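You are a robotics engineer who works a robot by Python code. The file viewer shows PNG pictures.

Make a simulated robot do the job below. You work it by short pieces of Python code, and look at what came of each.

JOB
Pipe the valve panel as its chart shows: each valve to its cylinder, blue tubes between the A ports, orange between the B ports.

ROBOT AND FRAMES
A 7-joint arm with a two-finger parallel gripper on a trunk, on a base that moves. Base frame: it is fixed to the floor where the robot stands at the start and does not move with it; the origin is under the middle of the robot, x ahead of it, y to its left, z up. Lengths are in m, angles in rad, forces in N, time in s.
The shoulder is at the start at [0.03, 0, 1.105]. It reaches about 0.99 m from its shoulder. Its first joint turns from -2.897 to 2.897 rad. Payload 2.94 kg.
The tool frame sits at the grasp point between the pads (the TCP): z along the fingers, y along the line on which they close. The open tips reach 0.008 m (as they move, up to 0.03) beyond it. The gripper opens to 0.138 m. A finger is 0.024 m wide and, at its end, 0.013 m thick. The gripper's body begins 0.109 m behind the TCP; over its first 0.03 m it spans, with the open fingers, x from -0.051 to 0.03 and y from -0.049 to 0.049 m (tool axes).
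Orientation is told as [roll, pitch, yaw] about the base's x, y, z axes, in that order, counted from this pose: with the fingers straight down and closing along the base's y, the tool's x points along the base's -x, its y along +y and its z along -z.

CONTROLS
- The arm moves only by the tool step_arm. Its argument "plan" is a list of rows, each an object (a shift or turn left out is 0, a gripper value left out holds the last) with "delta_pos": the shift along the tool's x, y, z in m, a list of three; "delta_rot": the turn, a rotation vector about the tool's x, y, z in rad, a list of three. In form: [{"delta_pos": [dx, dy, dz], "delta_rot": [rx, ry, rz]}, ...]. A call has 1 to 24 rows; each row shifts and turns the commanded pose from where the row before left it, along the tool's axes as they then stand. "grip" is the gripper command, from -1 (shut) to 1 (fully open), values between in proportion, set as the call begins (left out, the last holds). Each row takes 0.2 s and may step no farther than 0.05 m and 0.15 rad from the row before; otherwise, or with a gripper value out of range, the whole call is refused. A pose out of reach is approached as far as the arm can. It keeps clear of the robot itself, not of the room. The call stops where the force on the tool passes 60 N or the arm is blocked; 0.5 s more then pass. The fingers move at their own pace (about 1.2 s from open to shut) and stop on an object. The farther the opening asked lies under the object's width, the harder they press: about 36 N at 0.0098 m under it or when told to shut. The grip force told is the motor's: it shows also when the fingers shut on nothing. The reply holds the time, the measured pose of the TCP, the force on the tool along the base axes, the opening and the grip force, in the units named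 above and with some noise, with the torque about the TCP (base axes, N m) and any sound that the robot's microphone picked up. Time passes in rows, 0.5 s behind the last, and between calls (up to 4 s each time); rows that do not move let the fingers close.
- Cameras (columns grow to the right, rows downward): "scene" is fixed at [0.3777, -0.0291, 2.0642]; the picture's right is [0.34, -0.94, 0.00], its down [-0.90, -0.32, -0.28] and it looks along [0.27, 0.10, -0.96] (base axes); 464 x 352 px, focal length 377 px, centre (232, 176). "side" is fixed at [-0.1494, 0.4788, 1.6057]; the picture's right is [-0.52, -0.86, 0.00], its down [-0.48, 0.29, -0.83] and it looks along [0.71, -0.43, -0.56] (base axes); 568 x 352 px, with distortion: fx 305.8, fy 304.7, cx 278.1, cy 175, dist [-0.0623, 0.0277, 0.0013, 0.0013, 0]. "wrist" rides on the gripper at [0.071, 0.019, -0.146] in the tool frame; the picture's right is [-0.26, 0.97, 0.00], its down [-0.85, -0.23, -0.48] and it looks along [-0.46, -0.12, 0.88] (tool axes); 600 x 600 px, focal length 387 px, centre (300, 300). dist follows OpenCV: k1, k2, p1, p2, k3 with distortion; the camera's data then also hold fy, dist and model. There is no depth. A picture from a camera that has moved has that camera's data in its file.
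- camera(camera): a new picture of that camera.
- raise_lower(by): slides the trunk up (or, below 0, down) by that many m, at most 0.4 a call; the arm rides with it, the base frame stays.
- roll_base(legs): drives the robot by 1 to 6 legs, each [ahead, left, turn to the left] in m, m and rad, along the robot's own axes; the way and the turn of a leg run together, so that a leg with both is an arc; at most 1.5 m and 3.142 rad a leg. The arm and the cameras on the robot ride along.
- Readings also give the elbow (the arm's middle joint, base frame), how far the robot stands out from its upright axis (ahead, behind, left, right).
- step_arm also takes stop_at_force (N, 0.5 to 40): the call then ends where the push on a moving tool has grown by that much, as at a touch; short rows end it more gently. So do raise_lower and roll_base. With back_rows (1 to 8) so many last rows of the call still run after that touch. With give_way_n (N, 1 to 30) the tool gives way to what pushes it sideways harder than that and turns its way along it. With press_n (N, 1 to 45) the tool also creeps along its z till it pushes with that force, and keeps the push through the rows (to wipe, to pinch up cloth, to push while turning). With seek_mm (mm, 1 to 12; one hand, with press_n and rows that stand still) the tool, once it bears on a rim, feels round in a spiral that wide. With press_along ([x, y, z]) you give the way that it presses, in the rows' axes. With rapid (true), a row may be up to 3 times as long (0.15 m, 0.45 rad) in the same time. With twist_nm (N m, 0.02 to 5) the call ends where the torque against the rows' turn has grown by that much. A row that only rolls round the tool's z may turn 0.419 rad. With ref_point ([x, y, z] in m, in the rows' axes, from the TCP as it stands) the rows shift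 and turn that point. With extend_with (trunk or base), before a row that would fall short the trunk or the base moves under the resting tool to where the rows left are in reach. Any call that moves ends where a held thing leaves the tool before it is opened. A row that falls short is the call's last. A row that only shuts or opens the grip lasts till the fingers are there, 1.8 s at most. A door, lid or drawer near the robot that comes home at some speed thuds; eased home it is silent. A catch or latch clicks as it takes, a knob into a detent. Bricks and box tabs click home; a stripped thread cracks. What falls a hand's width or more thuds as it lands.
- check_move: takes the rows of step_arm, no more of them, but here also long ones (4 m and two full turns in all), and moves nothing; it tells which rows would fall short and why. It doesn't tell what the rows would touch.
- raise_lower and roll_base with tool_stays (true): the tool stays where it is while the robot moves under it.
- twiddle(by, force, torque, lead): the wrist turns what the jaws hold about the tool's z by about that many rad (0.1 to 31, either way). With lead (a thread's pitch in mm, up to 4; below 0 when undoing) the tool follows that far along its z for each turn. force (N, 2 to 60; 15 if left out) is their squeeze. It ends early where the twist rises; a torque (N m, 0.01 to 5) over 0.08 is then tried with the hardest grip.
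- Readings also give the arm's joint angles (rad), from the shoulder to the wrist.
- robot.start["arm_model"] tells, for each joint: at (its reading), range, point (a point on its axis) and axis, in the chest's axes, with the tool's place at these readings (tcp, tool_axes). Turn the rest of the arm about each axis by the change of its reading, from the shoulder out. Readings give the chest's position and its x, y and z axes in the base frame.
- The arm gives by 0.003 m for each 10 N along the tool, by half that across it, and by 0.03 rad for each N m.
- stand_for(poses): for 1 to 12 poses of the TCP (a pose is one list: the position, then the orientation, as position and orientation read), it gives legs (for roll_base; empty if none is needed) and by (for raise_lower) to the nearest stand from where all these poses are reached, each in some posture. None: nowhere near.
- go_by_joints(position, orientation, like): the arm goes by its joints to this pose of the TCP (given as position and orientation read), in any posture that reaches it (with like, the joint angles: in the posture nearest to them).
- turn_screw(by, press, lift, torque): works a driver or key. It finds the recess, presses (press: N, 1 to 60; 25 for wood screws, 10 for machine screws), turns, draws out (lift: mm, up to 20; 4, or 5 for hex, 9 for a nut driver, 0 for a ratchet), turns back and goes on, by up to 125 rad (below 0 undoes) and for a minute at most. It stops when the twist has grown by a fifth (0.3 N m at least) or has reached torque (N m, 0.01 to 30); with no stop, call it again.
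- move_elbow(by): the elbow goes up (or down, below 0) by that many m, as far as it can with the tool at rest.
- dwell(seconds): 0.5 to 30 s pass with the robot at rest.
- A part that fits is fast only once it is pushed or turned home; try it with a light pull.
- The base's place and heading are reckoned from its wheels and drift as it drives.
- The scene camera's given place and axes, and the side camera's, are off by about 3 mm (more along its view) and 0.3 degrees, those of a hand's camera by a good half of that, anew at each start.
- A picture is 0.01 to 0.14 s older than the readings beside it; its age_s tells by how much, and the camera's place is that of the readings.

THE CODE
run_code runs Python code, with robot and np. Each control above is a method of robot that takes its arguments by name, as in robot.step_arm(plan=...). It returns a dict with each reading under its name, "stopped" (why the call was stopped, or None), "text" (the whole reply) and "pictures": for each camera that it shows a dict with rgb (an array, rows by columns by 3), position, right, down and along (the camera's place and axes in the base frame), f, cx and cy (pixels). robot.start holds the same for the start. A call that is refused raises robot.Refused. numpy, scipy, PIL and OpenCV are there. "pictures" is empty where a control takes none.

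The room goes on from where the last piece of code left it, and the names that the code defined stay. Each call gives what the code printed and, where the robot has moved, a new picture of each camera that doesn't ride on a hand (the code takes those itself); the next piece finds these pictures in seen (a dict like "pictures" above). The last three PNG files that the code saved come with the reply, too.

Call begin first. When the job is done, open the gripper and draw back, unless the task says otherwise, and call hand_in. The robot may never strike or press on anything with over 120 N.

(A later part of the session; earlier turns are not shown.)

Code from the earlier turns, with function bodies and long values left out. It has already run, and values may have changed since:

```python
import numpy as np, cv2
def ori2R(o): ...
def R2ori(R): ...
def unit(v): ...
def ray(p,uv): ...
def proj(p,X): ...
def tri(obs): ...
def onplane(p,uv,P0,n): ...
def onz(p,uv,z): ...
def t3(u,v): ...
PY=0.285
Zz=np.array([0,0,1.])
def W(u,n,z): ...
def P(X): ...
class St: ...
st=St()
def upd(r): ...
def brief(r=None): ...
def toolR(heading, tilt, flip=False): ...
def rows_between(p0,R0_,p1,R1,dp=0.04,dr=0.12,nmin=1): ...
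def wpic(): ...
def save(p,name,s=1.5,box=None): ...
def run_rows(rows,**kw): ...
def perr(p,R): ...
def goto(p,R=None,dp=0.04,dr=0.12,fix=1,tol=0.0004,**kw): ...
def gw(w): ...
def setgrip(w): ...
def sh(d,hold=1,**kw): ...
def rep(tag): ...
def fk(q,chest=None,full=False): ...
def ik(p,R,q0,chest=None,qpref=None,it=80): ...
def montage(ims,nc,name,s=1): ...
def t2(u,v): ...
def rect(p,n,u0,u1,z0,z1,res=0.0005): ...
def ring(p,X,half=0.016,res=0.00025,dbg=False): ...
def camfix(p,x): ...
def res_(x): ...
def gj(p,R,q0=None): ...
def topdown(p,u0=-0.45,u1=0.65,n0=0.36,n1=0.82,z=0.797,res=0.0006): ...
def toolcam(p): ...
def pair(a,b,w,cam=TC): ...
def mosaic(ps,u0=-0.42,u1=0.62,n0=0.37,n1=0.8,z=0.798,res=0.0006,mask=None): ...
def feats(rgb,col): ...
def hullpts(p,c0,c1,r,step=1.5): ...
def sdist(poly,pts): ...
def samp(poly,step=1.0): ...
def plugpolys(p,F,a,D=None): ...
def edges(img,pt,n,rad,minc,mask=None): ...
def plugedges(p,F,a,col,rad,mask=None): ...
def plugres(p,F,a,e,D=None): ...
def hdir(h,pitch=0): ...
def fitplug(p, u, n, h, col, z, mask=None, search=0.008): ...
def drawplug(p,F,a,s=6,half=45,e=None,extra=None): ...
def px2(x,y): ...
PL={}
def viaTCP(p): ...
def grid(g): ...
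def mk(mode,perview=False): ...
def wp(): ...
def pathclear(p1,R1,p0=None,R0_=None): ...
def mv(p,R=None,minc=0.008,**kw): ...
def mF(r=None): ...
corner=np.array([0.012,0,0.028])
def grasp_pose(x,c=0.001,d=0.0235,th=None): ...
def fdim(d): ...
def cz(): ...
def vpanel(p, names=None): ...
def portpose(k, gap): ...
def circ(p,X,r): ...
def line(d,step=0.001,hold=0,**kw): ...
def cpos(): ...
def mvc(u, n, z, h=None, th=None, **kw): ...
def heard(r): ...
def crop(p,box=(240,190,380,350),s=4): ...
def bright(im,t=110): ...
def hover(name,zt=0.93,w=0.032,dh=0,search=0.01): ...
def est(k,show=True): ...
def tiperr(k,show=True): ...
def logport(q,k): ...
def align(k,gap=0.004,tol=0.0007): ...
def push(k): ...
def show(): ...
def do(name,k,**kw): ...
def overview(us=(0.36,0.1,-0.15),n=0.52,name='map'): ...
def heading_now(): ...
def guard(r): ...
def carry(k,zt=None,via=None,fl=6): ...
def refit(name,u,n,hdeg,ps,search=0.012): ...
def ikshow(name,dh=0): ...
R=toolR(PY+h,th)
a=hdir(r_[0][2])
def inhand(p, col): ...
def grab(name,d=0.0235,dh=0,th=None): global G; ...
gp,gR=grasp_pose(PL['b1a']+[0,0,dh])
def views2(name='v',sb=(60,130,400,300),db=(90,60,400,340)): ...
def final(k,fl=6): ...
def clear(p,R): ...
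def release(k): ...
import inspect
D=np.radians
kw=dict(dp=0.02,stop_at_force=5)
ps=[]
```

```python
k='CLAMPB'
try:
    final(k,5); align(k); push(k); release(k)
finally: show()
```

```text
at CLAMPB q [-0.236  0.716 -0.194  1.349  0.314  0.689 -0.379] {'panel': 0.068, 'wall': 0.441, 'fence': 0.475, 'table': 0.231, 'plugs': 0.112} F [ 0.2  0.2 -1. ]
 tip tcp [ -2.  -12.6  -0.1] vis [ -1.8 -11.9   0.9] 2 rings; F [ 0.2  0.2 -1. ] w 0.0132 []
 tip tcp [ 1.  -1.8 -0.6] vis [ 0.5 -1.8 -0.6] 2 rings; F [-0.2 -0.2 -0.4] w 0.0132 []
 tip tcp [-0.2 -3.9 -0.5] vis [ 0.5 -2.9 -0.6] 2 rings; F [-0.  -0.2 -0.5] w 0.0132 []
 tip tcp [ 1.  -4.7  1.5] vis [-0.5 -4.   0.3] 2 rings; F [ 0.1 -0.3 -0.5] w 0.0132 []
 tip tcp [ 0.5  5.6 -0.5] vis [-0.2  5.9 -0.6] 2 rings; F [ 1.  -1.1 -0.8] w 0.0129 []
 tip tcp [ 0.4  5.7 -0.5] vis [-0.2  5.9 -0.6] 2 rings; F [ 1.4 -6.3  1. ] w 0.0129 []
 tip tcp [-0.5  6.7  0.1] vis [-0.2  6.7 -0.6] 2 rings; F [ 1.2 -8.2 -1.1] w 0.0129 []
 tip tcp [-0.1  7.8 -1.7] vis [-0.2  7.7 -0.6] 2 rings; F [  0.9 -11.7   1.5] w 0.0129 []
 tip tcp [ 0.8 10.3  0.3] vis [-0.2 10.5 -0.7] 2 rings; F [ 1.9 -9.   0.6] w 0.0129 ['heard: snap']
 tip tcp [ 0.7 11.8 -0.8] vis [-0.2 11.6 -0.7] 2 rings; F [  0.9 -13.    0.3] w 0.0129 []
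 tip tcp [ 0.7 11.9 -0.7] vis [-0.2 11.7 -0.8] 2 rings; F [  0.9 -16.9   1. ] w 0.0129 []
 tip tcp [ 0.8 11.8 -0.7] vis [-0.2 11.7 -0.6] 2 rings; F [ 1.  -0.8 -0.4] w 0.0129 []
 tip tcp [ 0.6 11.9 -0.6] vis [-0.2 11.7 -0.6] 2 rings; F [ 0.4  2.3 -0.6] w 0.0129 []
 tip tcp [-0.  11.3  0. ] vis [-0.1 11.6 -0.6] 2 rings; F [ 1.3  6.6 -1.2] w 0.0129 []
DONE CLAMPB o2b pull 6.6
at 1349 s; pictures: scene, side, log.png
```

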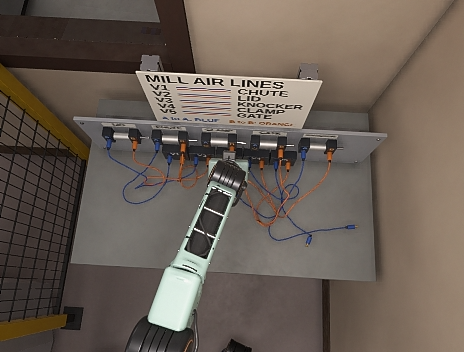

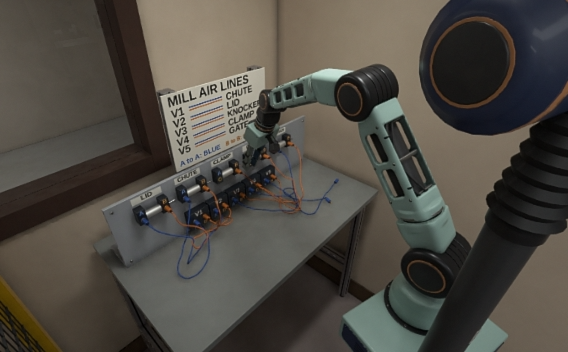

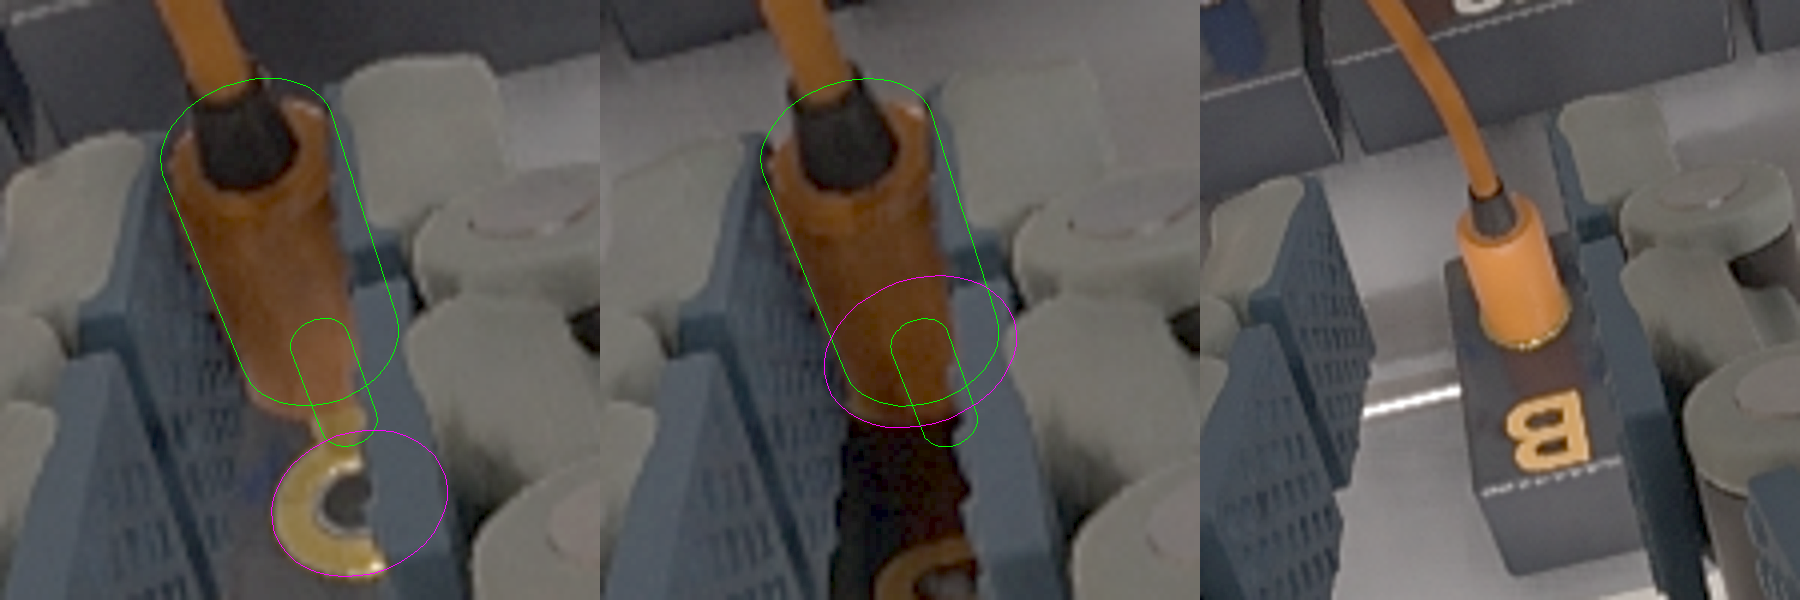

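```python
ov=overview((0.2,0.42))
save(mosaic([ov[1]],0.15,0.62,0.40,0.76,z=0.804,res=0.0004),'m2',1)
```

```text
at 1354 s; pictures: scene, side, map.png, m2.png
```

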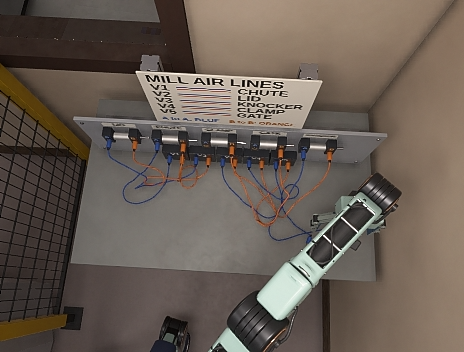

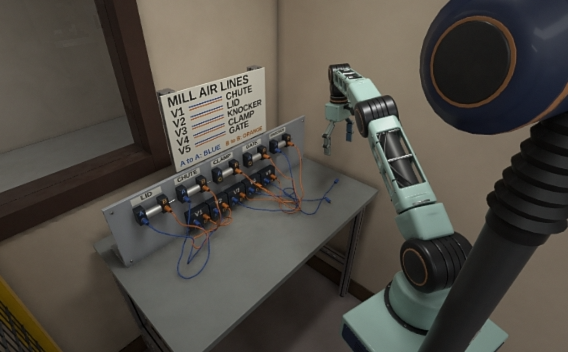

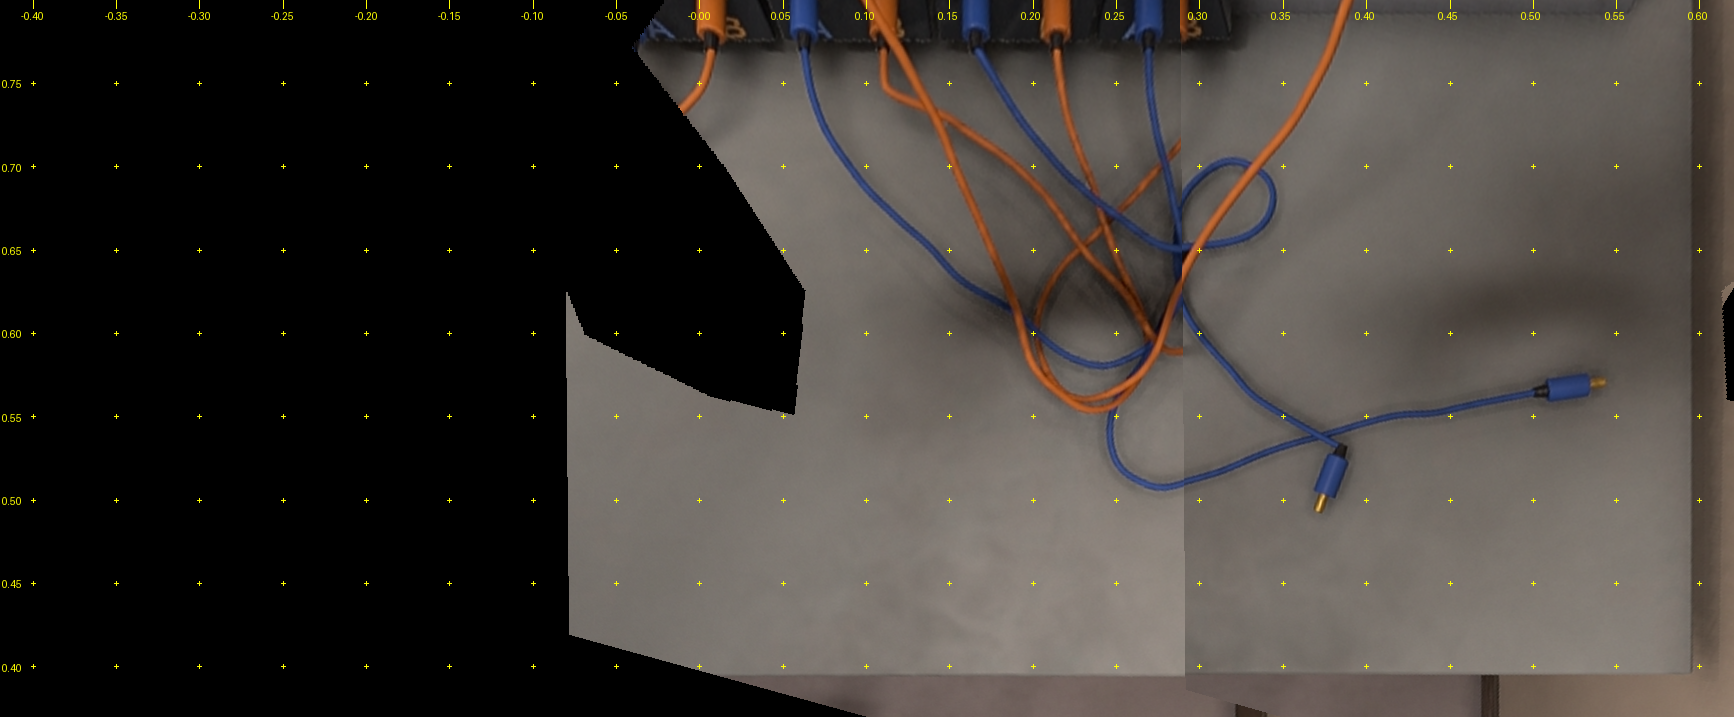

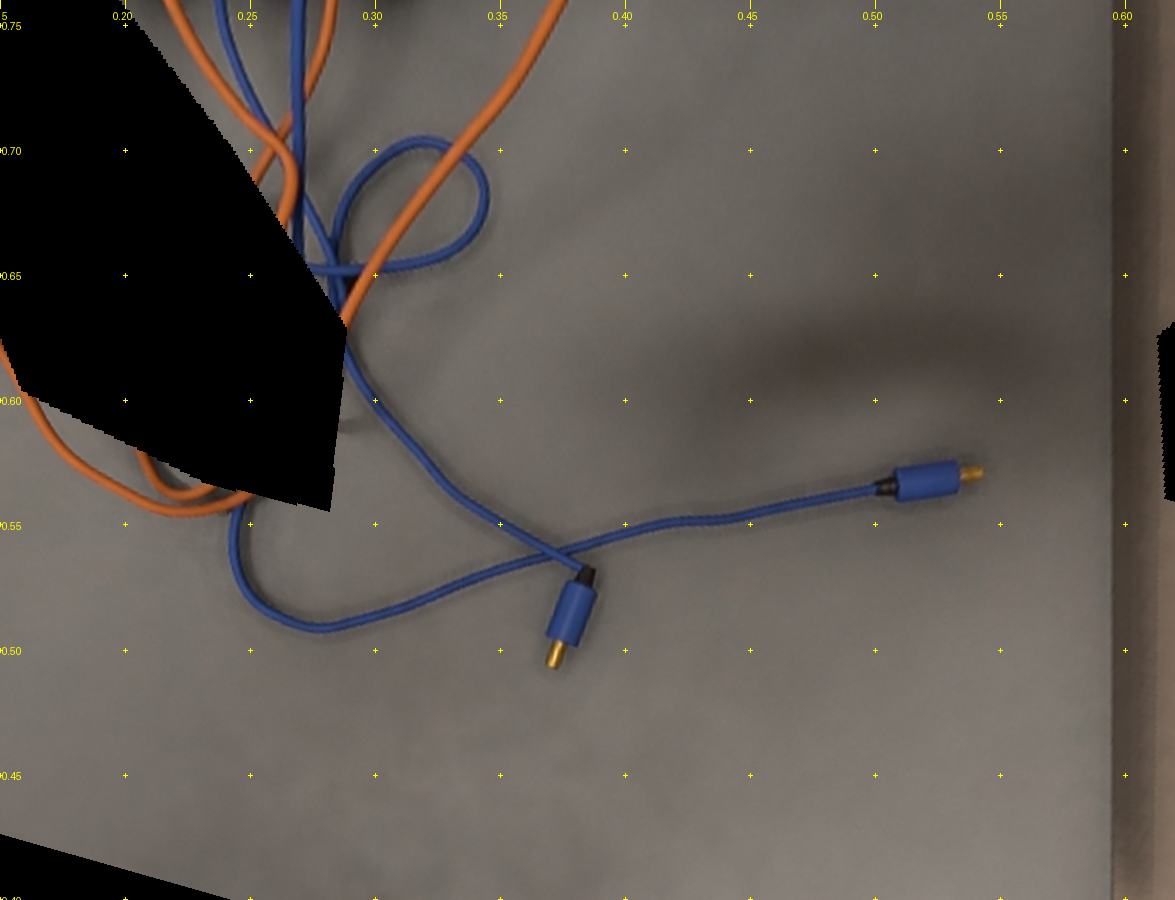

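```python
refit('b4a',0.379,0.515,162,ov); ikshow('b4a')
refit('b5b',0.521,0.568,-82,ov); ikshow('b5b')
print([ (j['range']) for j in robot.start['arm_model']['joints']] if 'joints' in robot.start['arm_model'] else robot.start['arm_model'])
print(st.q)
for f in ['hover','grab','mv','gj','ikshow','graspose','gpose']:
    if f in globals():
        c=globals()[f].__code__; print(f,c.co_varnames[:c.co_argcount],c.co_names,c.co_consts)
```

```text
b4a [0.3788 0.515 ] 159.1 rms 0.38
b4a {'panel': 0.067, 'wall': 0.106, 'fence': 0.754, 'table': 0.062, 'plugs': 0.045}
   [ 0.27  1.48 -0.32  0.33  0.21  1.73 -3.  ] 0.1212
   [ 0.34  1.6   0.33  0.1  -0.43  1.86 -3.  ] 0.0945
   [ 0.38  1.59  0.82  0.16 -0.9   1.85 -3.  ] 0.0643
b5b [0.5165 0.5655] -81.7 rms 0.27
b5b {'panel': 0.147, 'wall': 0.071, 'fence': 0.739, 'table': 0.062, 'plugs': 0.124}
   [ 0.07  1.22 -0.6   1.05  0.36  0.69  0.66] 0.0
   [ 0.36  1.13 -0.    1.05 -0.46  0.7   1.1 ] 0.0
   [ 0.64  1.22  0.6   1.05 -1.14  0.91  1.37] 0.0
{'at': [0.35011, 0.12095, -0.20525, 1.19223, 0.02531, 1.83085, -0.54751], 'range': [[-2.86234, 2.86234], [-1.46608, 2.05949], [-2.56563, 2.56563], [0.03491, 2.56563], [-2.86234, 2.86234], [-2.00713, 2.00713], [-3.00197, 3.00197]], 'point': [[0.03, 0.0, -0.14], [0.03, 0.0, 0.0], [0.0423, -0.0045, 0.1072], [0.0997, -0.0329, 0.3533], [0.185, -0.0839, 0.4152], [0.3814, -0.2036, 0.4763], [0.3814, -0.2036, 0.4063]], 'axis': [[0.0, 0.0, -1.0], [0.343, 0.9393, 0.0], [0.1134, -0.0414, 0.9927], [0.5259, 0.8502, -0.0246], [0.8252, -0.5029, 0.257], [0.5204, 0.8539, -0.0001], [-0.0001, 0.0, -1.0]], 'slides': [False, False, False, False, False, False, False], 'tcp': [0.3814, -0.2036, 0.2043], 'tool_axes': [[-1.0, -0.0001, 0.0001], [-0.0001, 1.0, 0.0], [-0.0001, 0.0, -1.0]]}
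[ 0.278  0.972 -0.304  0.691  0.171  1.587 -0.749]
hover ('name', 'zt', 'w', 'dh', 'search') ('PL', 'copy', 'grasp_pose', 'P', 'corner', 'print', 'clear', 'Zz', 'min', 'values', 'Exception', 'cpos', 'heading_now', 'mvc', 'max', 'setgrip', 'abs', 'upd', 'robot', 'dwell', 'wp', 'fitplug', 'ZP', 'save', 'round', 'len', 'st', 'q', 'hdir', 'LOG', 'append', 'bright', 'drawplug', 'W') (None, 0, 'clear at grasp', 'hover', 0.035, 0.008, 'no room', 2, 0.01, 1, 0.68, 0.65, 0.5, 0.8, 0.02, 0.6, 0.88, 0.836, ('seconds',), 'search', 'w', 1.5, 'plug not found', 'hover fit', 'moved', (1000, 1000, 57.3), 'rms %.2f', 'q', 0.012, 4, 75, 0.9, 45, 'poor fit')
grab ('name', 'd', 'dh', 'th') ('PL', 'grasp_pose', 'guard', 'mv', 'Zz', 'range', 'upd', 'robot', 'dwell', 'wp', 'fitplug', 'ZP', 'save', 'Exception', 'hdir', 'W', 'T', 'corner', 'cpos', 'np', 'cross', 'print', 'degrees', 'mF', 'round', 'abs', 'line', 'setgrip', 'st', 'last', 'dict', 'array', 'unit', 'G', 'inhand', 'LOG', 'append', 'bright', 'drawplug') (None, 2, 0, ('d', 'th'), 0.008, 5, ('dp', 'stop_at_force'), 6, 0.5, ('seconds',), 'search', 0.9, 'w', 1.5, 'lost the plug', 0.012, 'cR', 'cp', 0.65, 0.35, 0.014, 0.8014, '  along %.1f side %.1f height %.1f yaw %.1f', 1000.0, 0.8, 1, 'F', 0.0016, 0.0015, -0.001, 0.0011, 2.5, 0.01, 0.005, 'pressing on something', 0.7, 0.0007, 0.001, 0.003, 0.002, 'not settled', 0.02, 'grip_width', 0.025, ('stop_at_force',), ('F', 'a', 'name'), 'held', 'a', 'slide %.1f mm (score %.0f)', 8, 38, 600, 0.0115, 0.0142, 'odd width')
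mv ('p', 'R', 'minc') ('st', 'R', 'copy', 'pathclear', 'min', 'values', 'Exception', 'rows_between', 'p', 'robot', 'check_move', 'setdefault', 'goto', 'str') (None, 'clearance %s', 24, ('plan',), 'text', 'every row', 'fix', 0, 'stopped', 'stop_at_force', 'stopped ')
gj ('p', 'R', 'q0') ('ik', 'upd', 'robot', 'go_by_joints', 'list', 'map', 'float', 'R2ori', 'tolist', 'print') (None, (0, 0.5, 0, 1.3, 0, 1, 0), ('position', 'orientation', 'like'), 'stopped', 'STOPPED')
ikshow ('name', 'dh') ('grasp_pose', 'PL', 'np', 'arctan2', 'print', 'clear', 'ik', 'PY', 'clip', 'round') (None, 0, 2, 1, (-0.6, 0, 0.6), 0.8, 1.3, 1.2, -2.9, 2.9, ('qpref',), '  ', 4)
at 1354 s; pictures: none, as the robot has not moved
```

```python
import dis
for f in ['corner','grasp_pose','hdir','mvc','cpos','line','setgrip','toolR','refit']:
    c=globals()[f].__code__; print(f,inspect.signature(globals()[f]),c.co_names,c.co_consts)
print(PL['b4a'])
c=PL['b4a']; a=hdir(c[2]); print(a, W(0,1,0))
R=toolR(PY+c[2]-np.pi,0.3); print(R.round(3))
gp=grasp_pose(PL['b5b']); print(gp[0], P(gp[0]), P(gp[0]+gp[1]@np.array([0.012,0,0.03])))
try: print(corner(gp[0],gp[1]))
except Exception as e: print(e)
```

```text
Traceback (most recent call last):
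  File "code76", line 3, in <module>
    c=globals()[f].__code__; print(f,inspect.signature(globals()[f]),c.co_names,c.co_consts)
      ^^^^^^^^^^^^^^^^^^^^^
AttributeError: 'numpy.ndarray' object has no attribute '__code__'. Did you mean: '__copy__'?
at 1354 s; pictures: none, as the robot has not moved
```

```python
print('corner',corner)
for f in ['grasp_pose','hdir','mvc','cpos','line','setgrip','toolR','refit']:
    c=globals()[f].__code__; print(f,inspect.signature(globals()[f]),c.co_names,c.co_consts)
print(PL['b4a'])
c=PL['b4a']; a=hdir(c[2]); print(a, W(0,1,0))
R=toolR(PY+c[2]-np.pi,0.3); print(R.round(3))
gp=grasp_pose(PL['b5b']); print(gp[0], P(gp[0]), P(gp[0]+gp[1]@corner))
low=W(c[0],c[1],0.8016)+a*0.010
p=low-R@corner
print(P(p), clear(p,R), ik(p,R,np.array([0.3,1.0,0,1.2,0,0.8,0])))
R2=toolR(PY+D(95)-np.pi,0.3); p2=W(0.33,0.47,0.8016)+hdir(D(95))*0.010-R2@corner
print(P(p2), clear(p2,R2), ik(p2,R2,np.array([0.3,1.0,0,1.2,0,0.8,0])))
```

```text
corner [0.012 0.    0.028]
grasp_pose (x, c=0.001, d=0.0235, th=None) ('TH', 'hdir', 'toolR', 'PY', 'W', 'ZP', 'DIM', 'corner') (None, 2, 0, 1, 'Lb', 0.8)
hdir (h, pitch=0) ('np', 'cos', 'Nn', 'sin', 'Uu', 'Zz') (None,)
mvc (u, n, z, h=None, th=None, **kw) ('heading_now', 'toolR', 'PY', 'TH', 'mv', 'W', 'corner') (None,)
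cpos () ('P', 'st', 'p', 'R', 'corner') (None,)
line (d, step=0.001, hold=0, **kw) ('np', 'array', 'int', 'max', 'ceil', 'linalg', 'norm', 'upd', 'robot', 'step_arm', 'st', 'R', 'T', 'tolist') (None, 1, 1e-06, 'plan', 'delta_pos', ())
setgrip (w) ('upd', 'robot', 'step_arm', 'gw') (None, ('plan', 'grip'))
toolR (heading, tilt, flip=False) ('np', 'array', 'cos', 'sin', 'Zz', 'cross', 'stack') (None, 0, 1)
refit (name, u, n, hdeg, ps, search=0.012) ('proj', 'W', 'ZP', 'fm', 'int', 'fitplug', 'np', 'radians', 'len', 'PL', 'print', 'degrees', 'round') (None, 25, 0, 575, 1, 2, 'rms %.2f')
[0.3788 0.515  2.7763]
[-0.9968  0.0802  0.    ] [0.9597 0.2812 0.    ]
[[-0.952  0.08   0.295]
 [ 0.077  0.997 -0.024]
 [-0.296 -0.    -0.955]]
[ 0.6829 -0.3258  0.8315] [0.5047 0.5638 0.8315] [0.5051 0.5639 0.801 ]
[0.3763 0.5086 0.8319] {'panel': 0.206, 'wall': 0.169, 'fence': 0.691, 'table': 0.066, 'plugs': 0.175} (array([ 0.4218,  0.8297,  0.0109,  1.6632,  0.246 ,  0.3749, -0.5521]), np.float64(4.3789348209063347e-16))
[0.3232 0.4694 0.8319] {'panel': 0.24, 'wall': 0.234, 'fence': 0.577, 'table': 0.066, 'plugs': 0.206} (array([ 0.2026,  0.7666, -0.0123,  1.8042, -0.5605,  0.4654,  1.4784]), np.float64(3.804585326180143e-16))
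at 1354 s; pictures: none, as the robot has not moved
```

```python
def revpose(c,z,fwd=0.010,th=0.3):
    a=hdir(c[2]); R=toolR(PY+c[2]-np.pi,th)
    return W(c[0],c[1],z)+a*fwd-R@corner, R
c=PL['b4a']
p,R=revpose(c,0.93); mv(p,R); setgrip(0.027)
p,R=revpose(c,0.83); guard(mv(p,R,**kw)); upd(robot.dwell(seconds=0.5))
pic=wp(); refit('b4a',c[0],c[1],np.degrees(c[2]),[pic],search=0.008)
c=PL['b4a']
import cv2
def footprint(pic,c,w=0.027):
    im=np.ascontiguousarray(bright(pic['rgb'])).copy()
    im=cv2.resize(np.asarray(im),None,fx=2,fy=2,interpolation=cv2.INTER_CUBIC)
    a=hdir(c[2]); s=np.cross(Zz,a); o=W(c[0],c[1],0.803)
    for sg in (1,-1):
        pts=[o+a*x+s*sg*y for x,y in ((0.012,w/2),(0.012,w/2+0.013),(-0.013,w/2+0.013),(-0.013,w/2))]
        q=np.array([np.ravel(proj(pic,x))[:2] for x in pts])*2
        cv2.polylines(im,[q.astype(np.int32)],True,(0,255,0),1)
    return im
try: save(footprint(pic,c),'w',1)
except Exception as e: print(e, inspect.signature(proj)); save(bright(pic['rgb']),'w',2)
print(st.q, cpos())
```

```text
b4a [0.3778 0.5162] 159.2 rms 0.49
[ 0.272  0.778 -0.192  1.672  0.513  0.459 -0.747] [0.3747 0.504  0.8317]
at 1362 s; pictures: scene, side, w.png
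```

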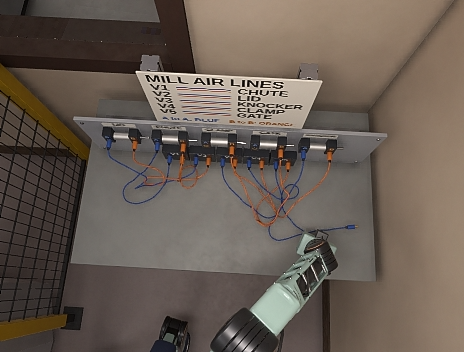

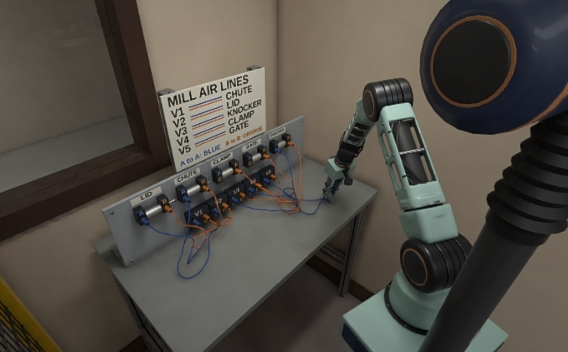

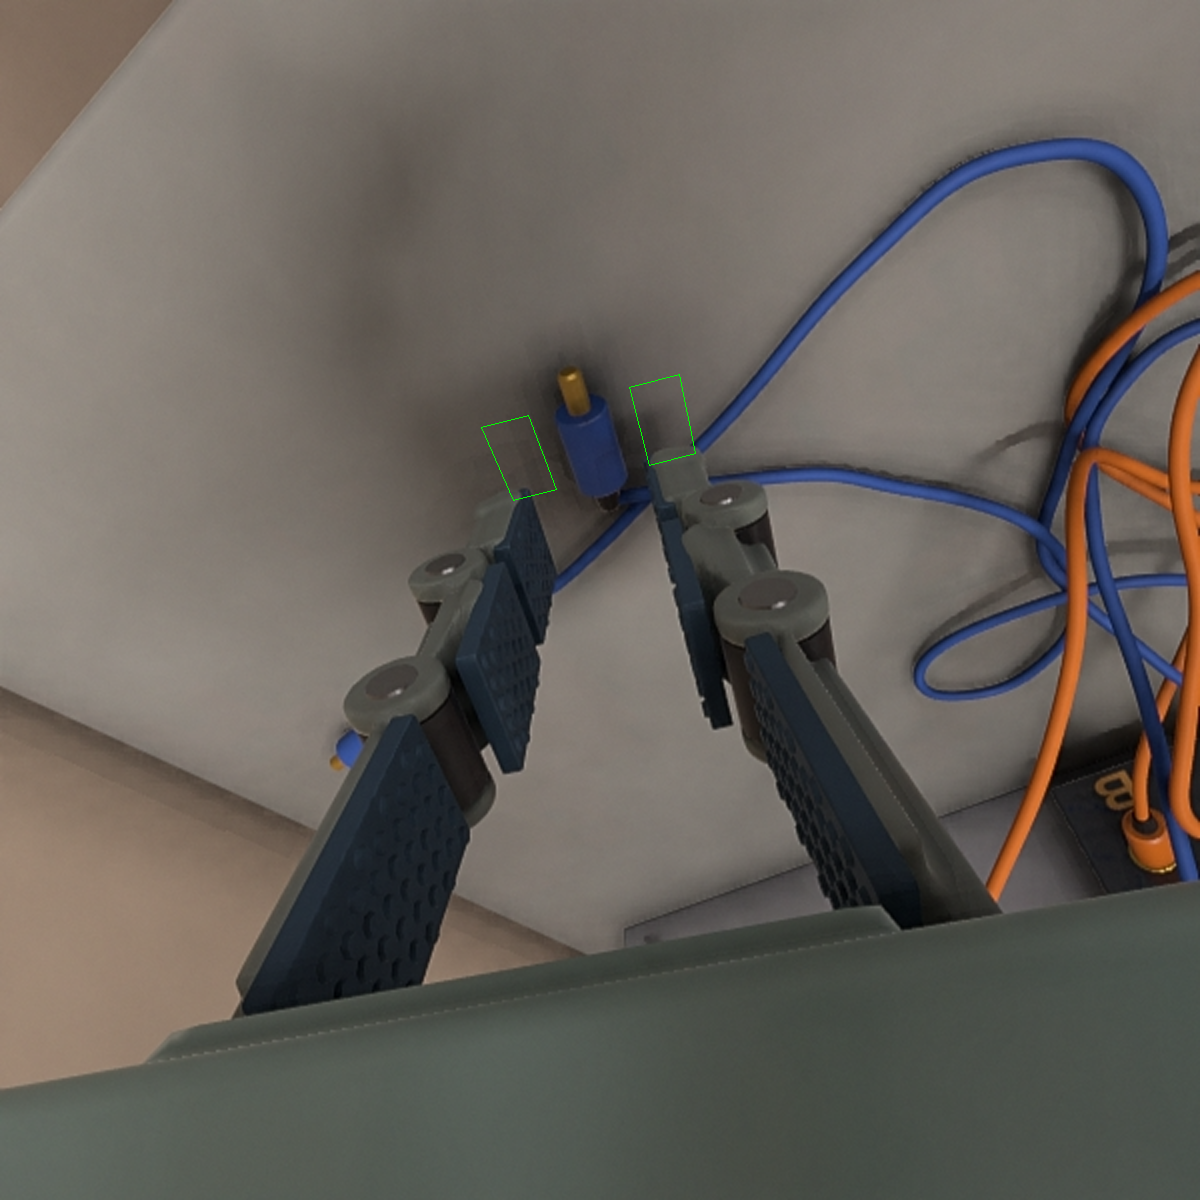

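```python
ims=[]
try:
    p,R=revpose(c,0.811); guard(mv(p,R,dp=0.008,stop_at_force=5)); upd(robot.dwell(seconds=0.5))
    print(cpos(), mF())
    p,R=revpose(c,0.803); guard(mv(p,R,dp=0.003,stop_at_force=4)); upd(robot.dwell(seconds=0.5))
    print(cpos(), mF()); ims.append(bright(wp()['rgb']))
    assert mF()[2]<3.5
    setgrip(0.004); print(st.last['grip_width'], mF())
    assert 0.0115<st.last['grip_width']<0.0145
    guard(line(Zz*0.02,0.005,1,stop_at_force=5)); ims.append(bright(wp()['rgb']))
    c2=np.array([0.335,0.47,D(95)])
    p,R=revpose(c2,0.822); guard(mv(p,R,dp=0.01,stop_at_force=5)); upd(robot.dwell(seconds=0.5)); ims.append(bright(wp()['rgb']))
    print(cpos(), mF(), st.q, st.last['grip_width'])
finally:
    save(np.hstack(ims),'w',1)
```

```text
[0.3739 0.5077 0.8113] [-0.2917 -0.0708 -0.34  ]
[0.3742 0.5057 0.8016] [ 0.07   -0.0101 -0.05  ]
0.0124 [ 0.1793  0.1142 -0.22  ]
[0.3241 0.4687 0.8238] [ 0.3928 -0.0109 -0.24  ] [-0.361  0.904 -0.787  1.799  0.675  0.545  0.48 ] 0.0134
at 1371 s; pictures: scene, side, w.png
```

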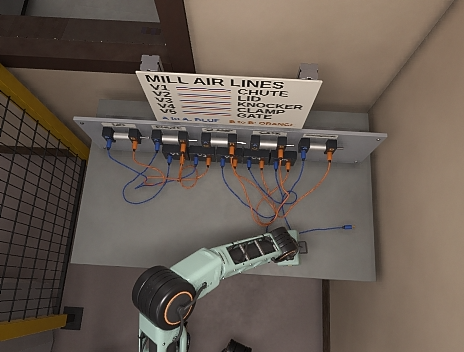

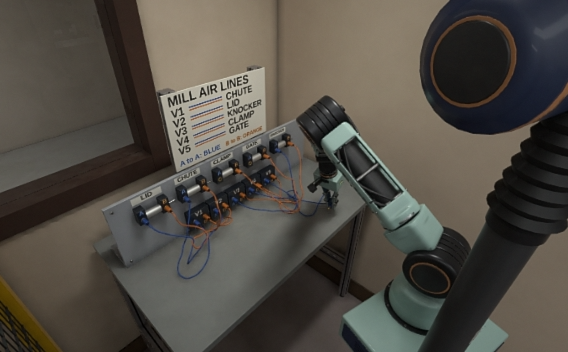

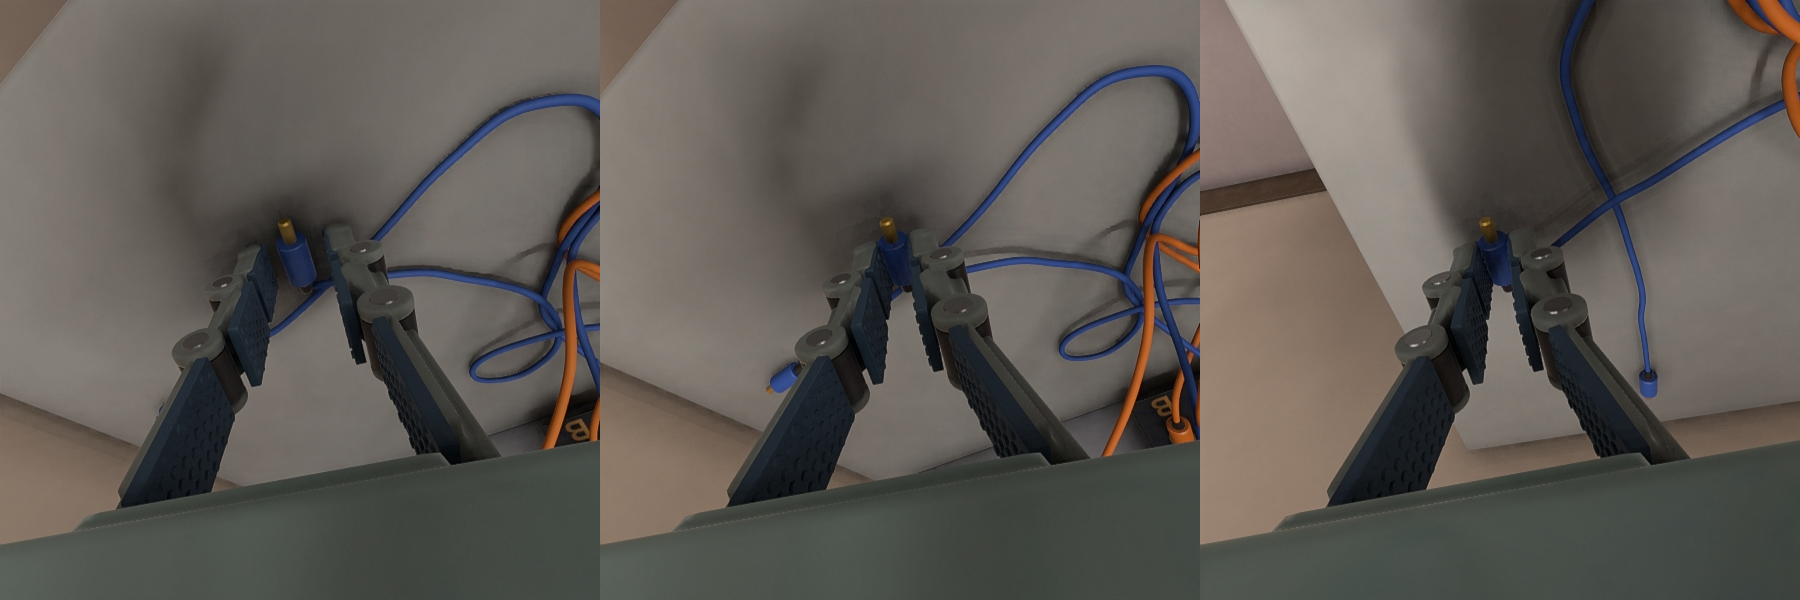

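```python
ims=[]
try:
    c2=np.array([0.225,0.46,D(108)])
    p,R=revpose(c2,0.822); print(robot.check_move(plan=rows_between(st.p,st.R,p,R))['text'][:200] if False else '')
    guard(mv(p,R,dp=0.01,stop_at_force=5)); upd(robot.dwell(seconds=0.5)); ims.append(bright(wp()['rgb']))
    print(cpos(), mF(), st.q, st.last['grip_width'])
finally:
    if ims: save(np.hstack(ims),'w',2)
```

```text
[0.2159 0.4576 0.8214] [ 0.3734  0.1719 -0.19  ] [-0.571  0.764 -0.735  2.051  0.67   0.374  0.393] 0.0134
at 1377 s; pictures: scene, side, w.png
```

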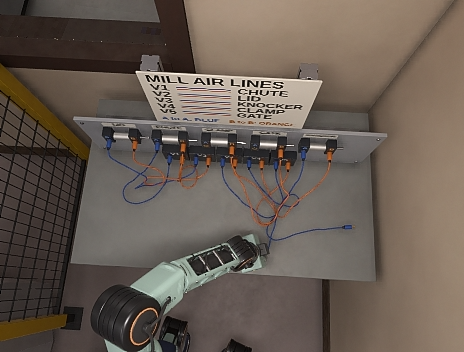

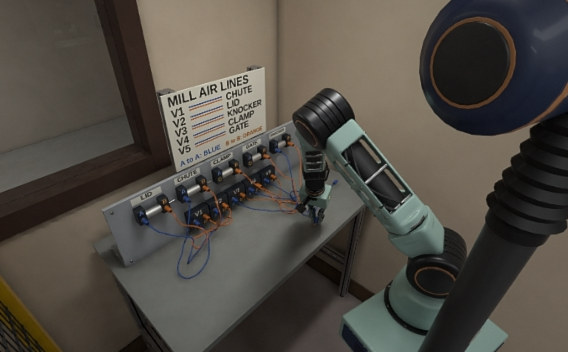

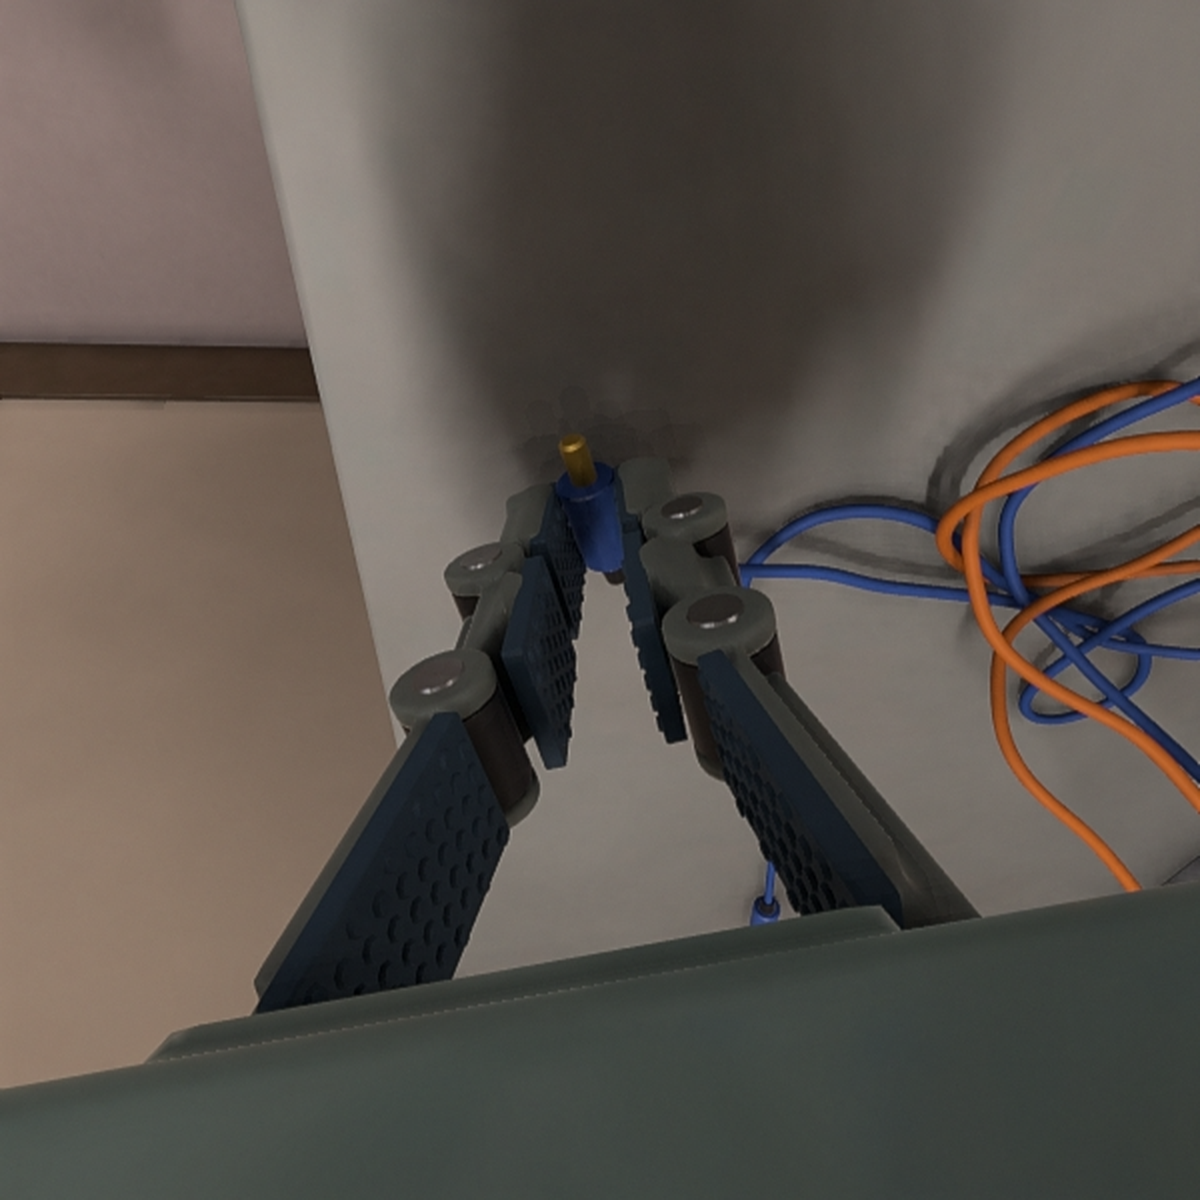

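```python
p,R=revpose(c2,0.8035); r=mv(p,R,dp=0.004,stop_at_force=3); upd(robot.dwell(seconds=0.5)); print(cpos(), mF())
setgrip(0.027); line(Zz*0.03,0.01,1); line(Zz*0.12,0.03,1)
print(cpos(), st.q)
setgrip(0.138)
gj(W(0.3,0.52,1.05),toolR(PY,-0.12)); print(st.q,cpos())
ov=overview((0.18,0.36))
save(mosaic([ov[0]],0.05,0.40,0.40,0.76,z=0.804,res=0.0004),'m2',1)
```

```text
[0.2157 0.4557 0.8047] [ 0.1913  0.0482 -0.21  ]
[0.2173 0.4594 0.9528] [-0.805  0.56  -1.051  1.998  0.419  0.668  0.534]
[ 0.216  0.684 -0.012  1.178 -0.052  1.382 -0.499] [0.3002 0.5054 1.0242]
at 1390 s; pictures: scene, side, map.png, m2.png
```

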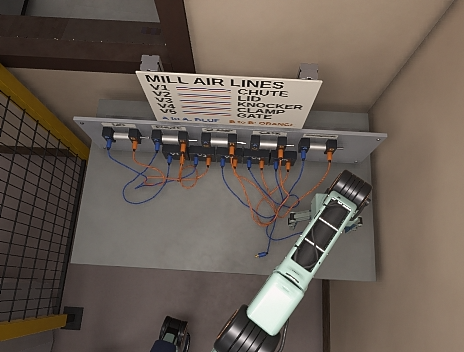

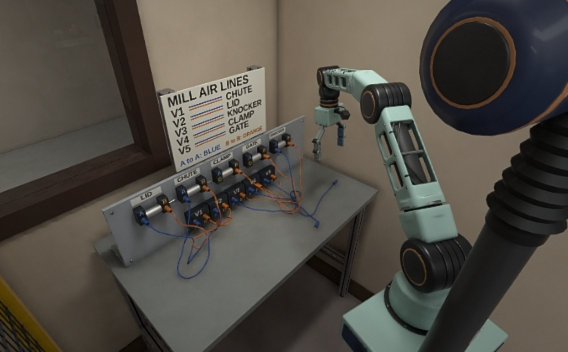

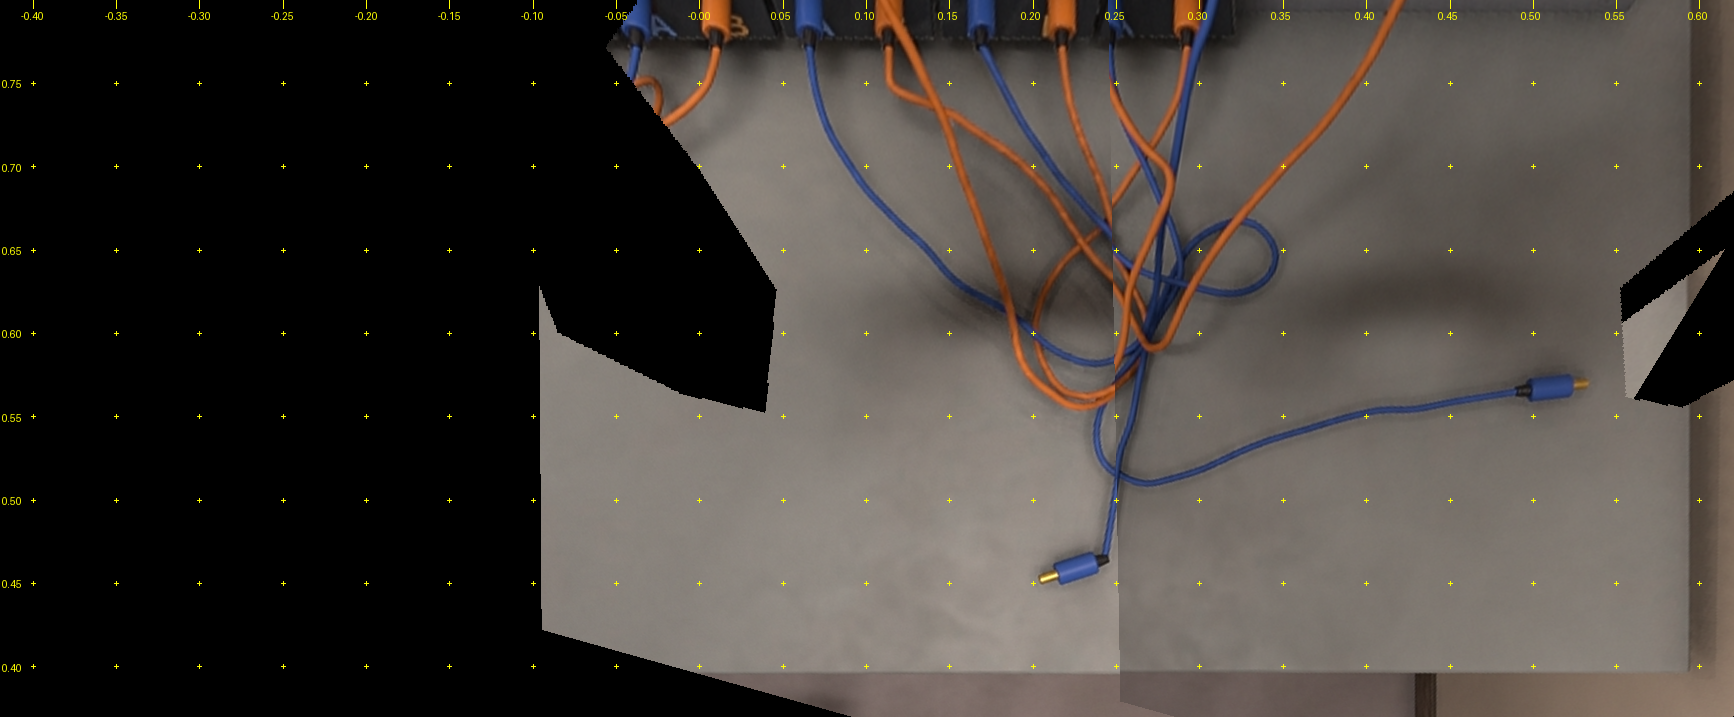

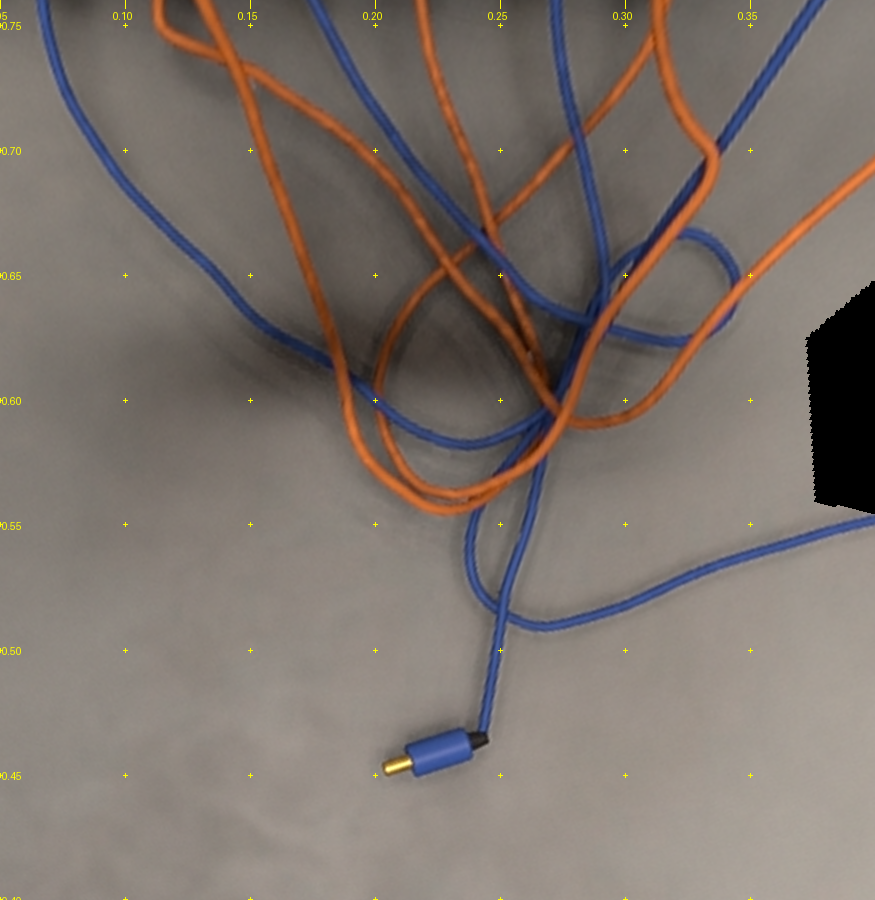

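```python
refit('b4a',0.2255,0.459,109,ov); ikshow('b4a')
ps=[]
try:
    hover('b4a',zt=0.97,w=0.030); grab('b4a',d=0.0235)
    guard(mvc(0.19,0.45,0.88,D(105),**kw)); print(cpos(), st.q, mF())
    guard(mvc(0.12,0.47,0.94,D(85),**kw)); print(cpos(), st.q, mF())
finally: show()
views2()
```

```text
b4a [0.2258 0.4604] 108.0 rms 0.39
b4a {'panel': 0.218, 'wall': 0.176, 'fence': 0.628, 'table': 0.062, 'plugs': 0.178}
   [-0.04  1.05 -0.6   1.44  0.78  1.28 -2.99] 0.0
   [ 0.33  0.95  0.    1.44  0.27  1.11 -2.67] 0.0
   [ 0.71  1.05  0.6   1.44 -0.28  1.11 -2.29] 0.0
clear at grasp {'panel': 0.218, 'wall': 0.176, 'fence': 0.628, 'table': 0.062, 'plugs': 0.178} hover {'panel': 0.227, 'wall': 0.176, 'fence': 0.628, 'table': 0.097, 'plugs': 0.183}
hover fit [0.2269 0.461  1.8765] moved [ 1.2  0.6 -0.4] rms 0.26 90 22 q [ 0.642  0.948  0.487  1.443 -0.143  1.152 -2.37 ]
  along -0.4 side 1.0 height 8.7 yaw -0.3 F [ 0.1 -0.   0.2]
  along -1.7 side 0.6 height 1.6 yaw -0.3 F [-0.   0.3  0.1]
Traceback (most recent call last):
  File "code82", line 4, in <module>
    hover('b4a',zt=0.97,w=0.030); grab('b4a',d=0.0235)
                                  ~~~~^^^^^^^^^^^^^^^^
Exception: lost the plug
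at 1402 s; pictures: scene, side, w.png, log.png
```

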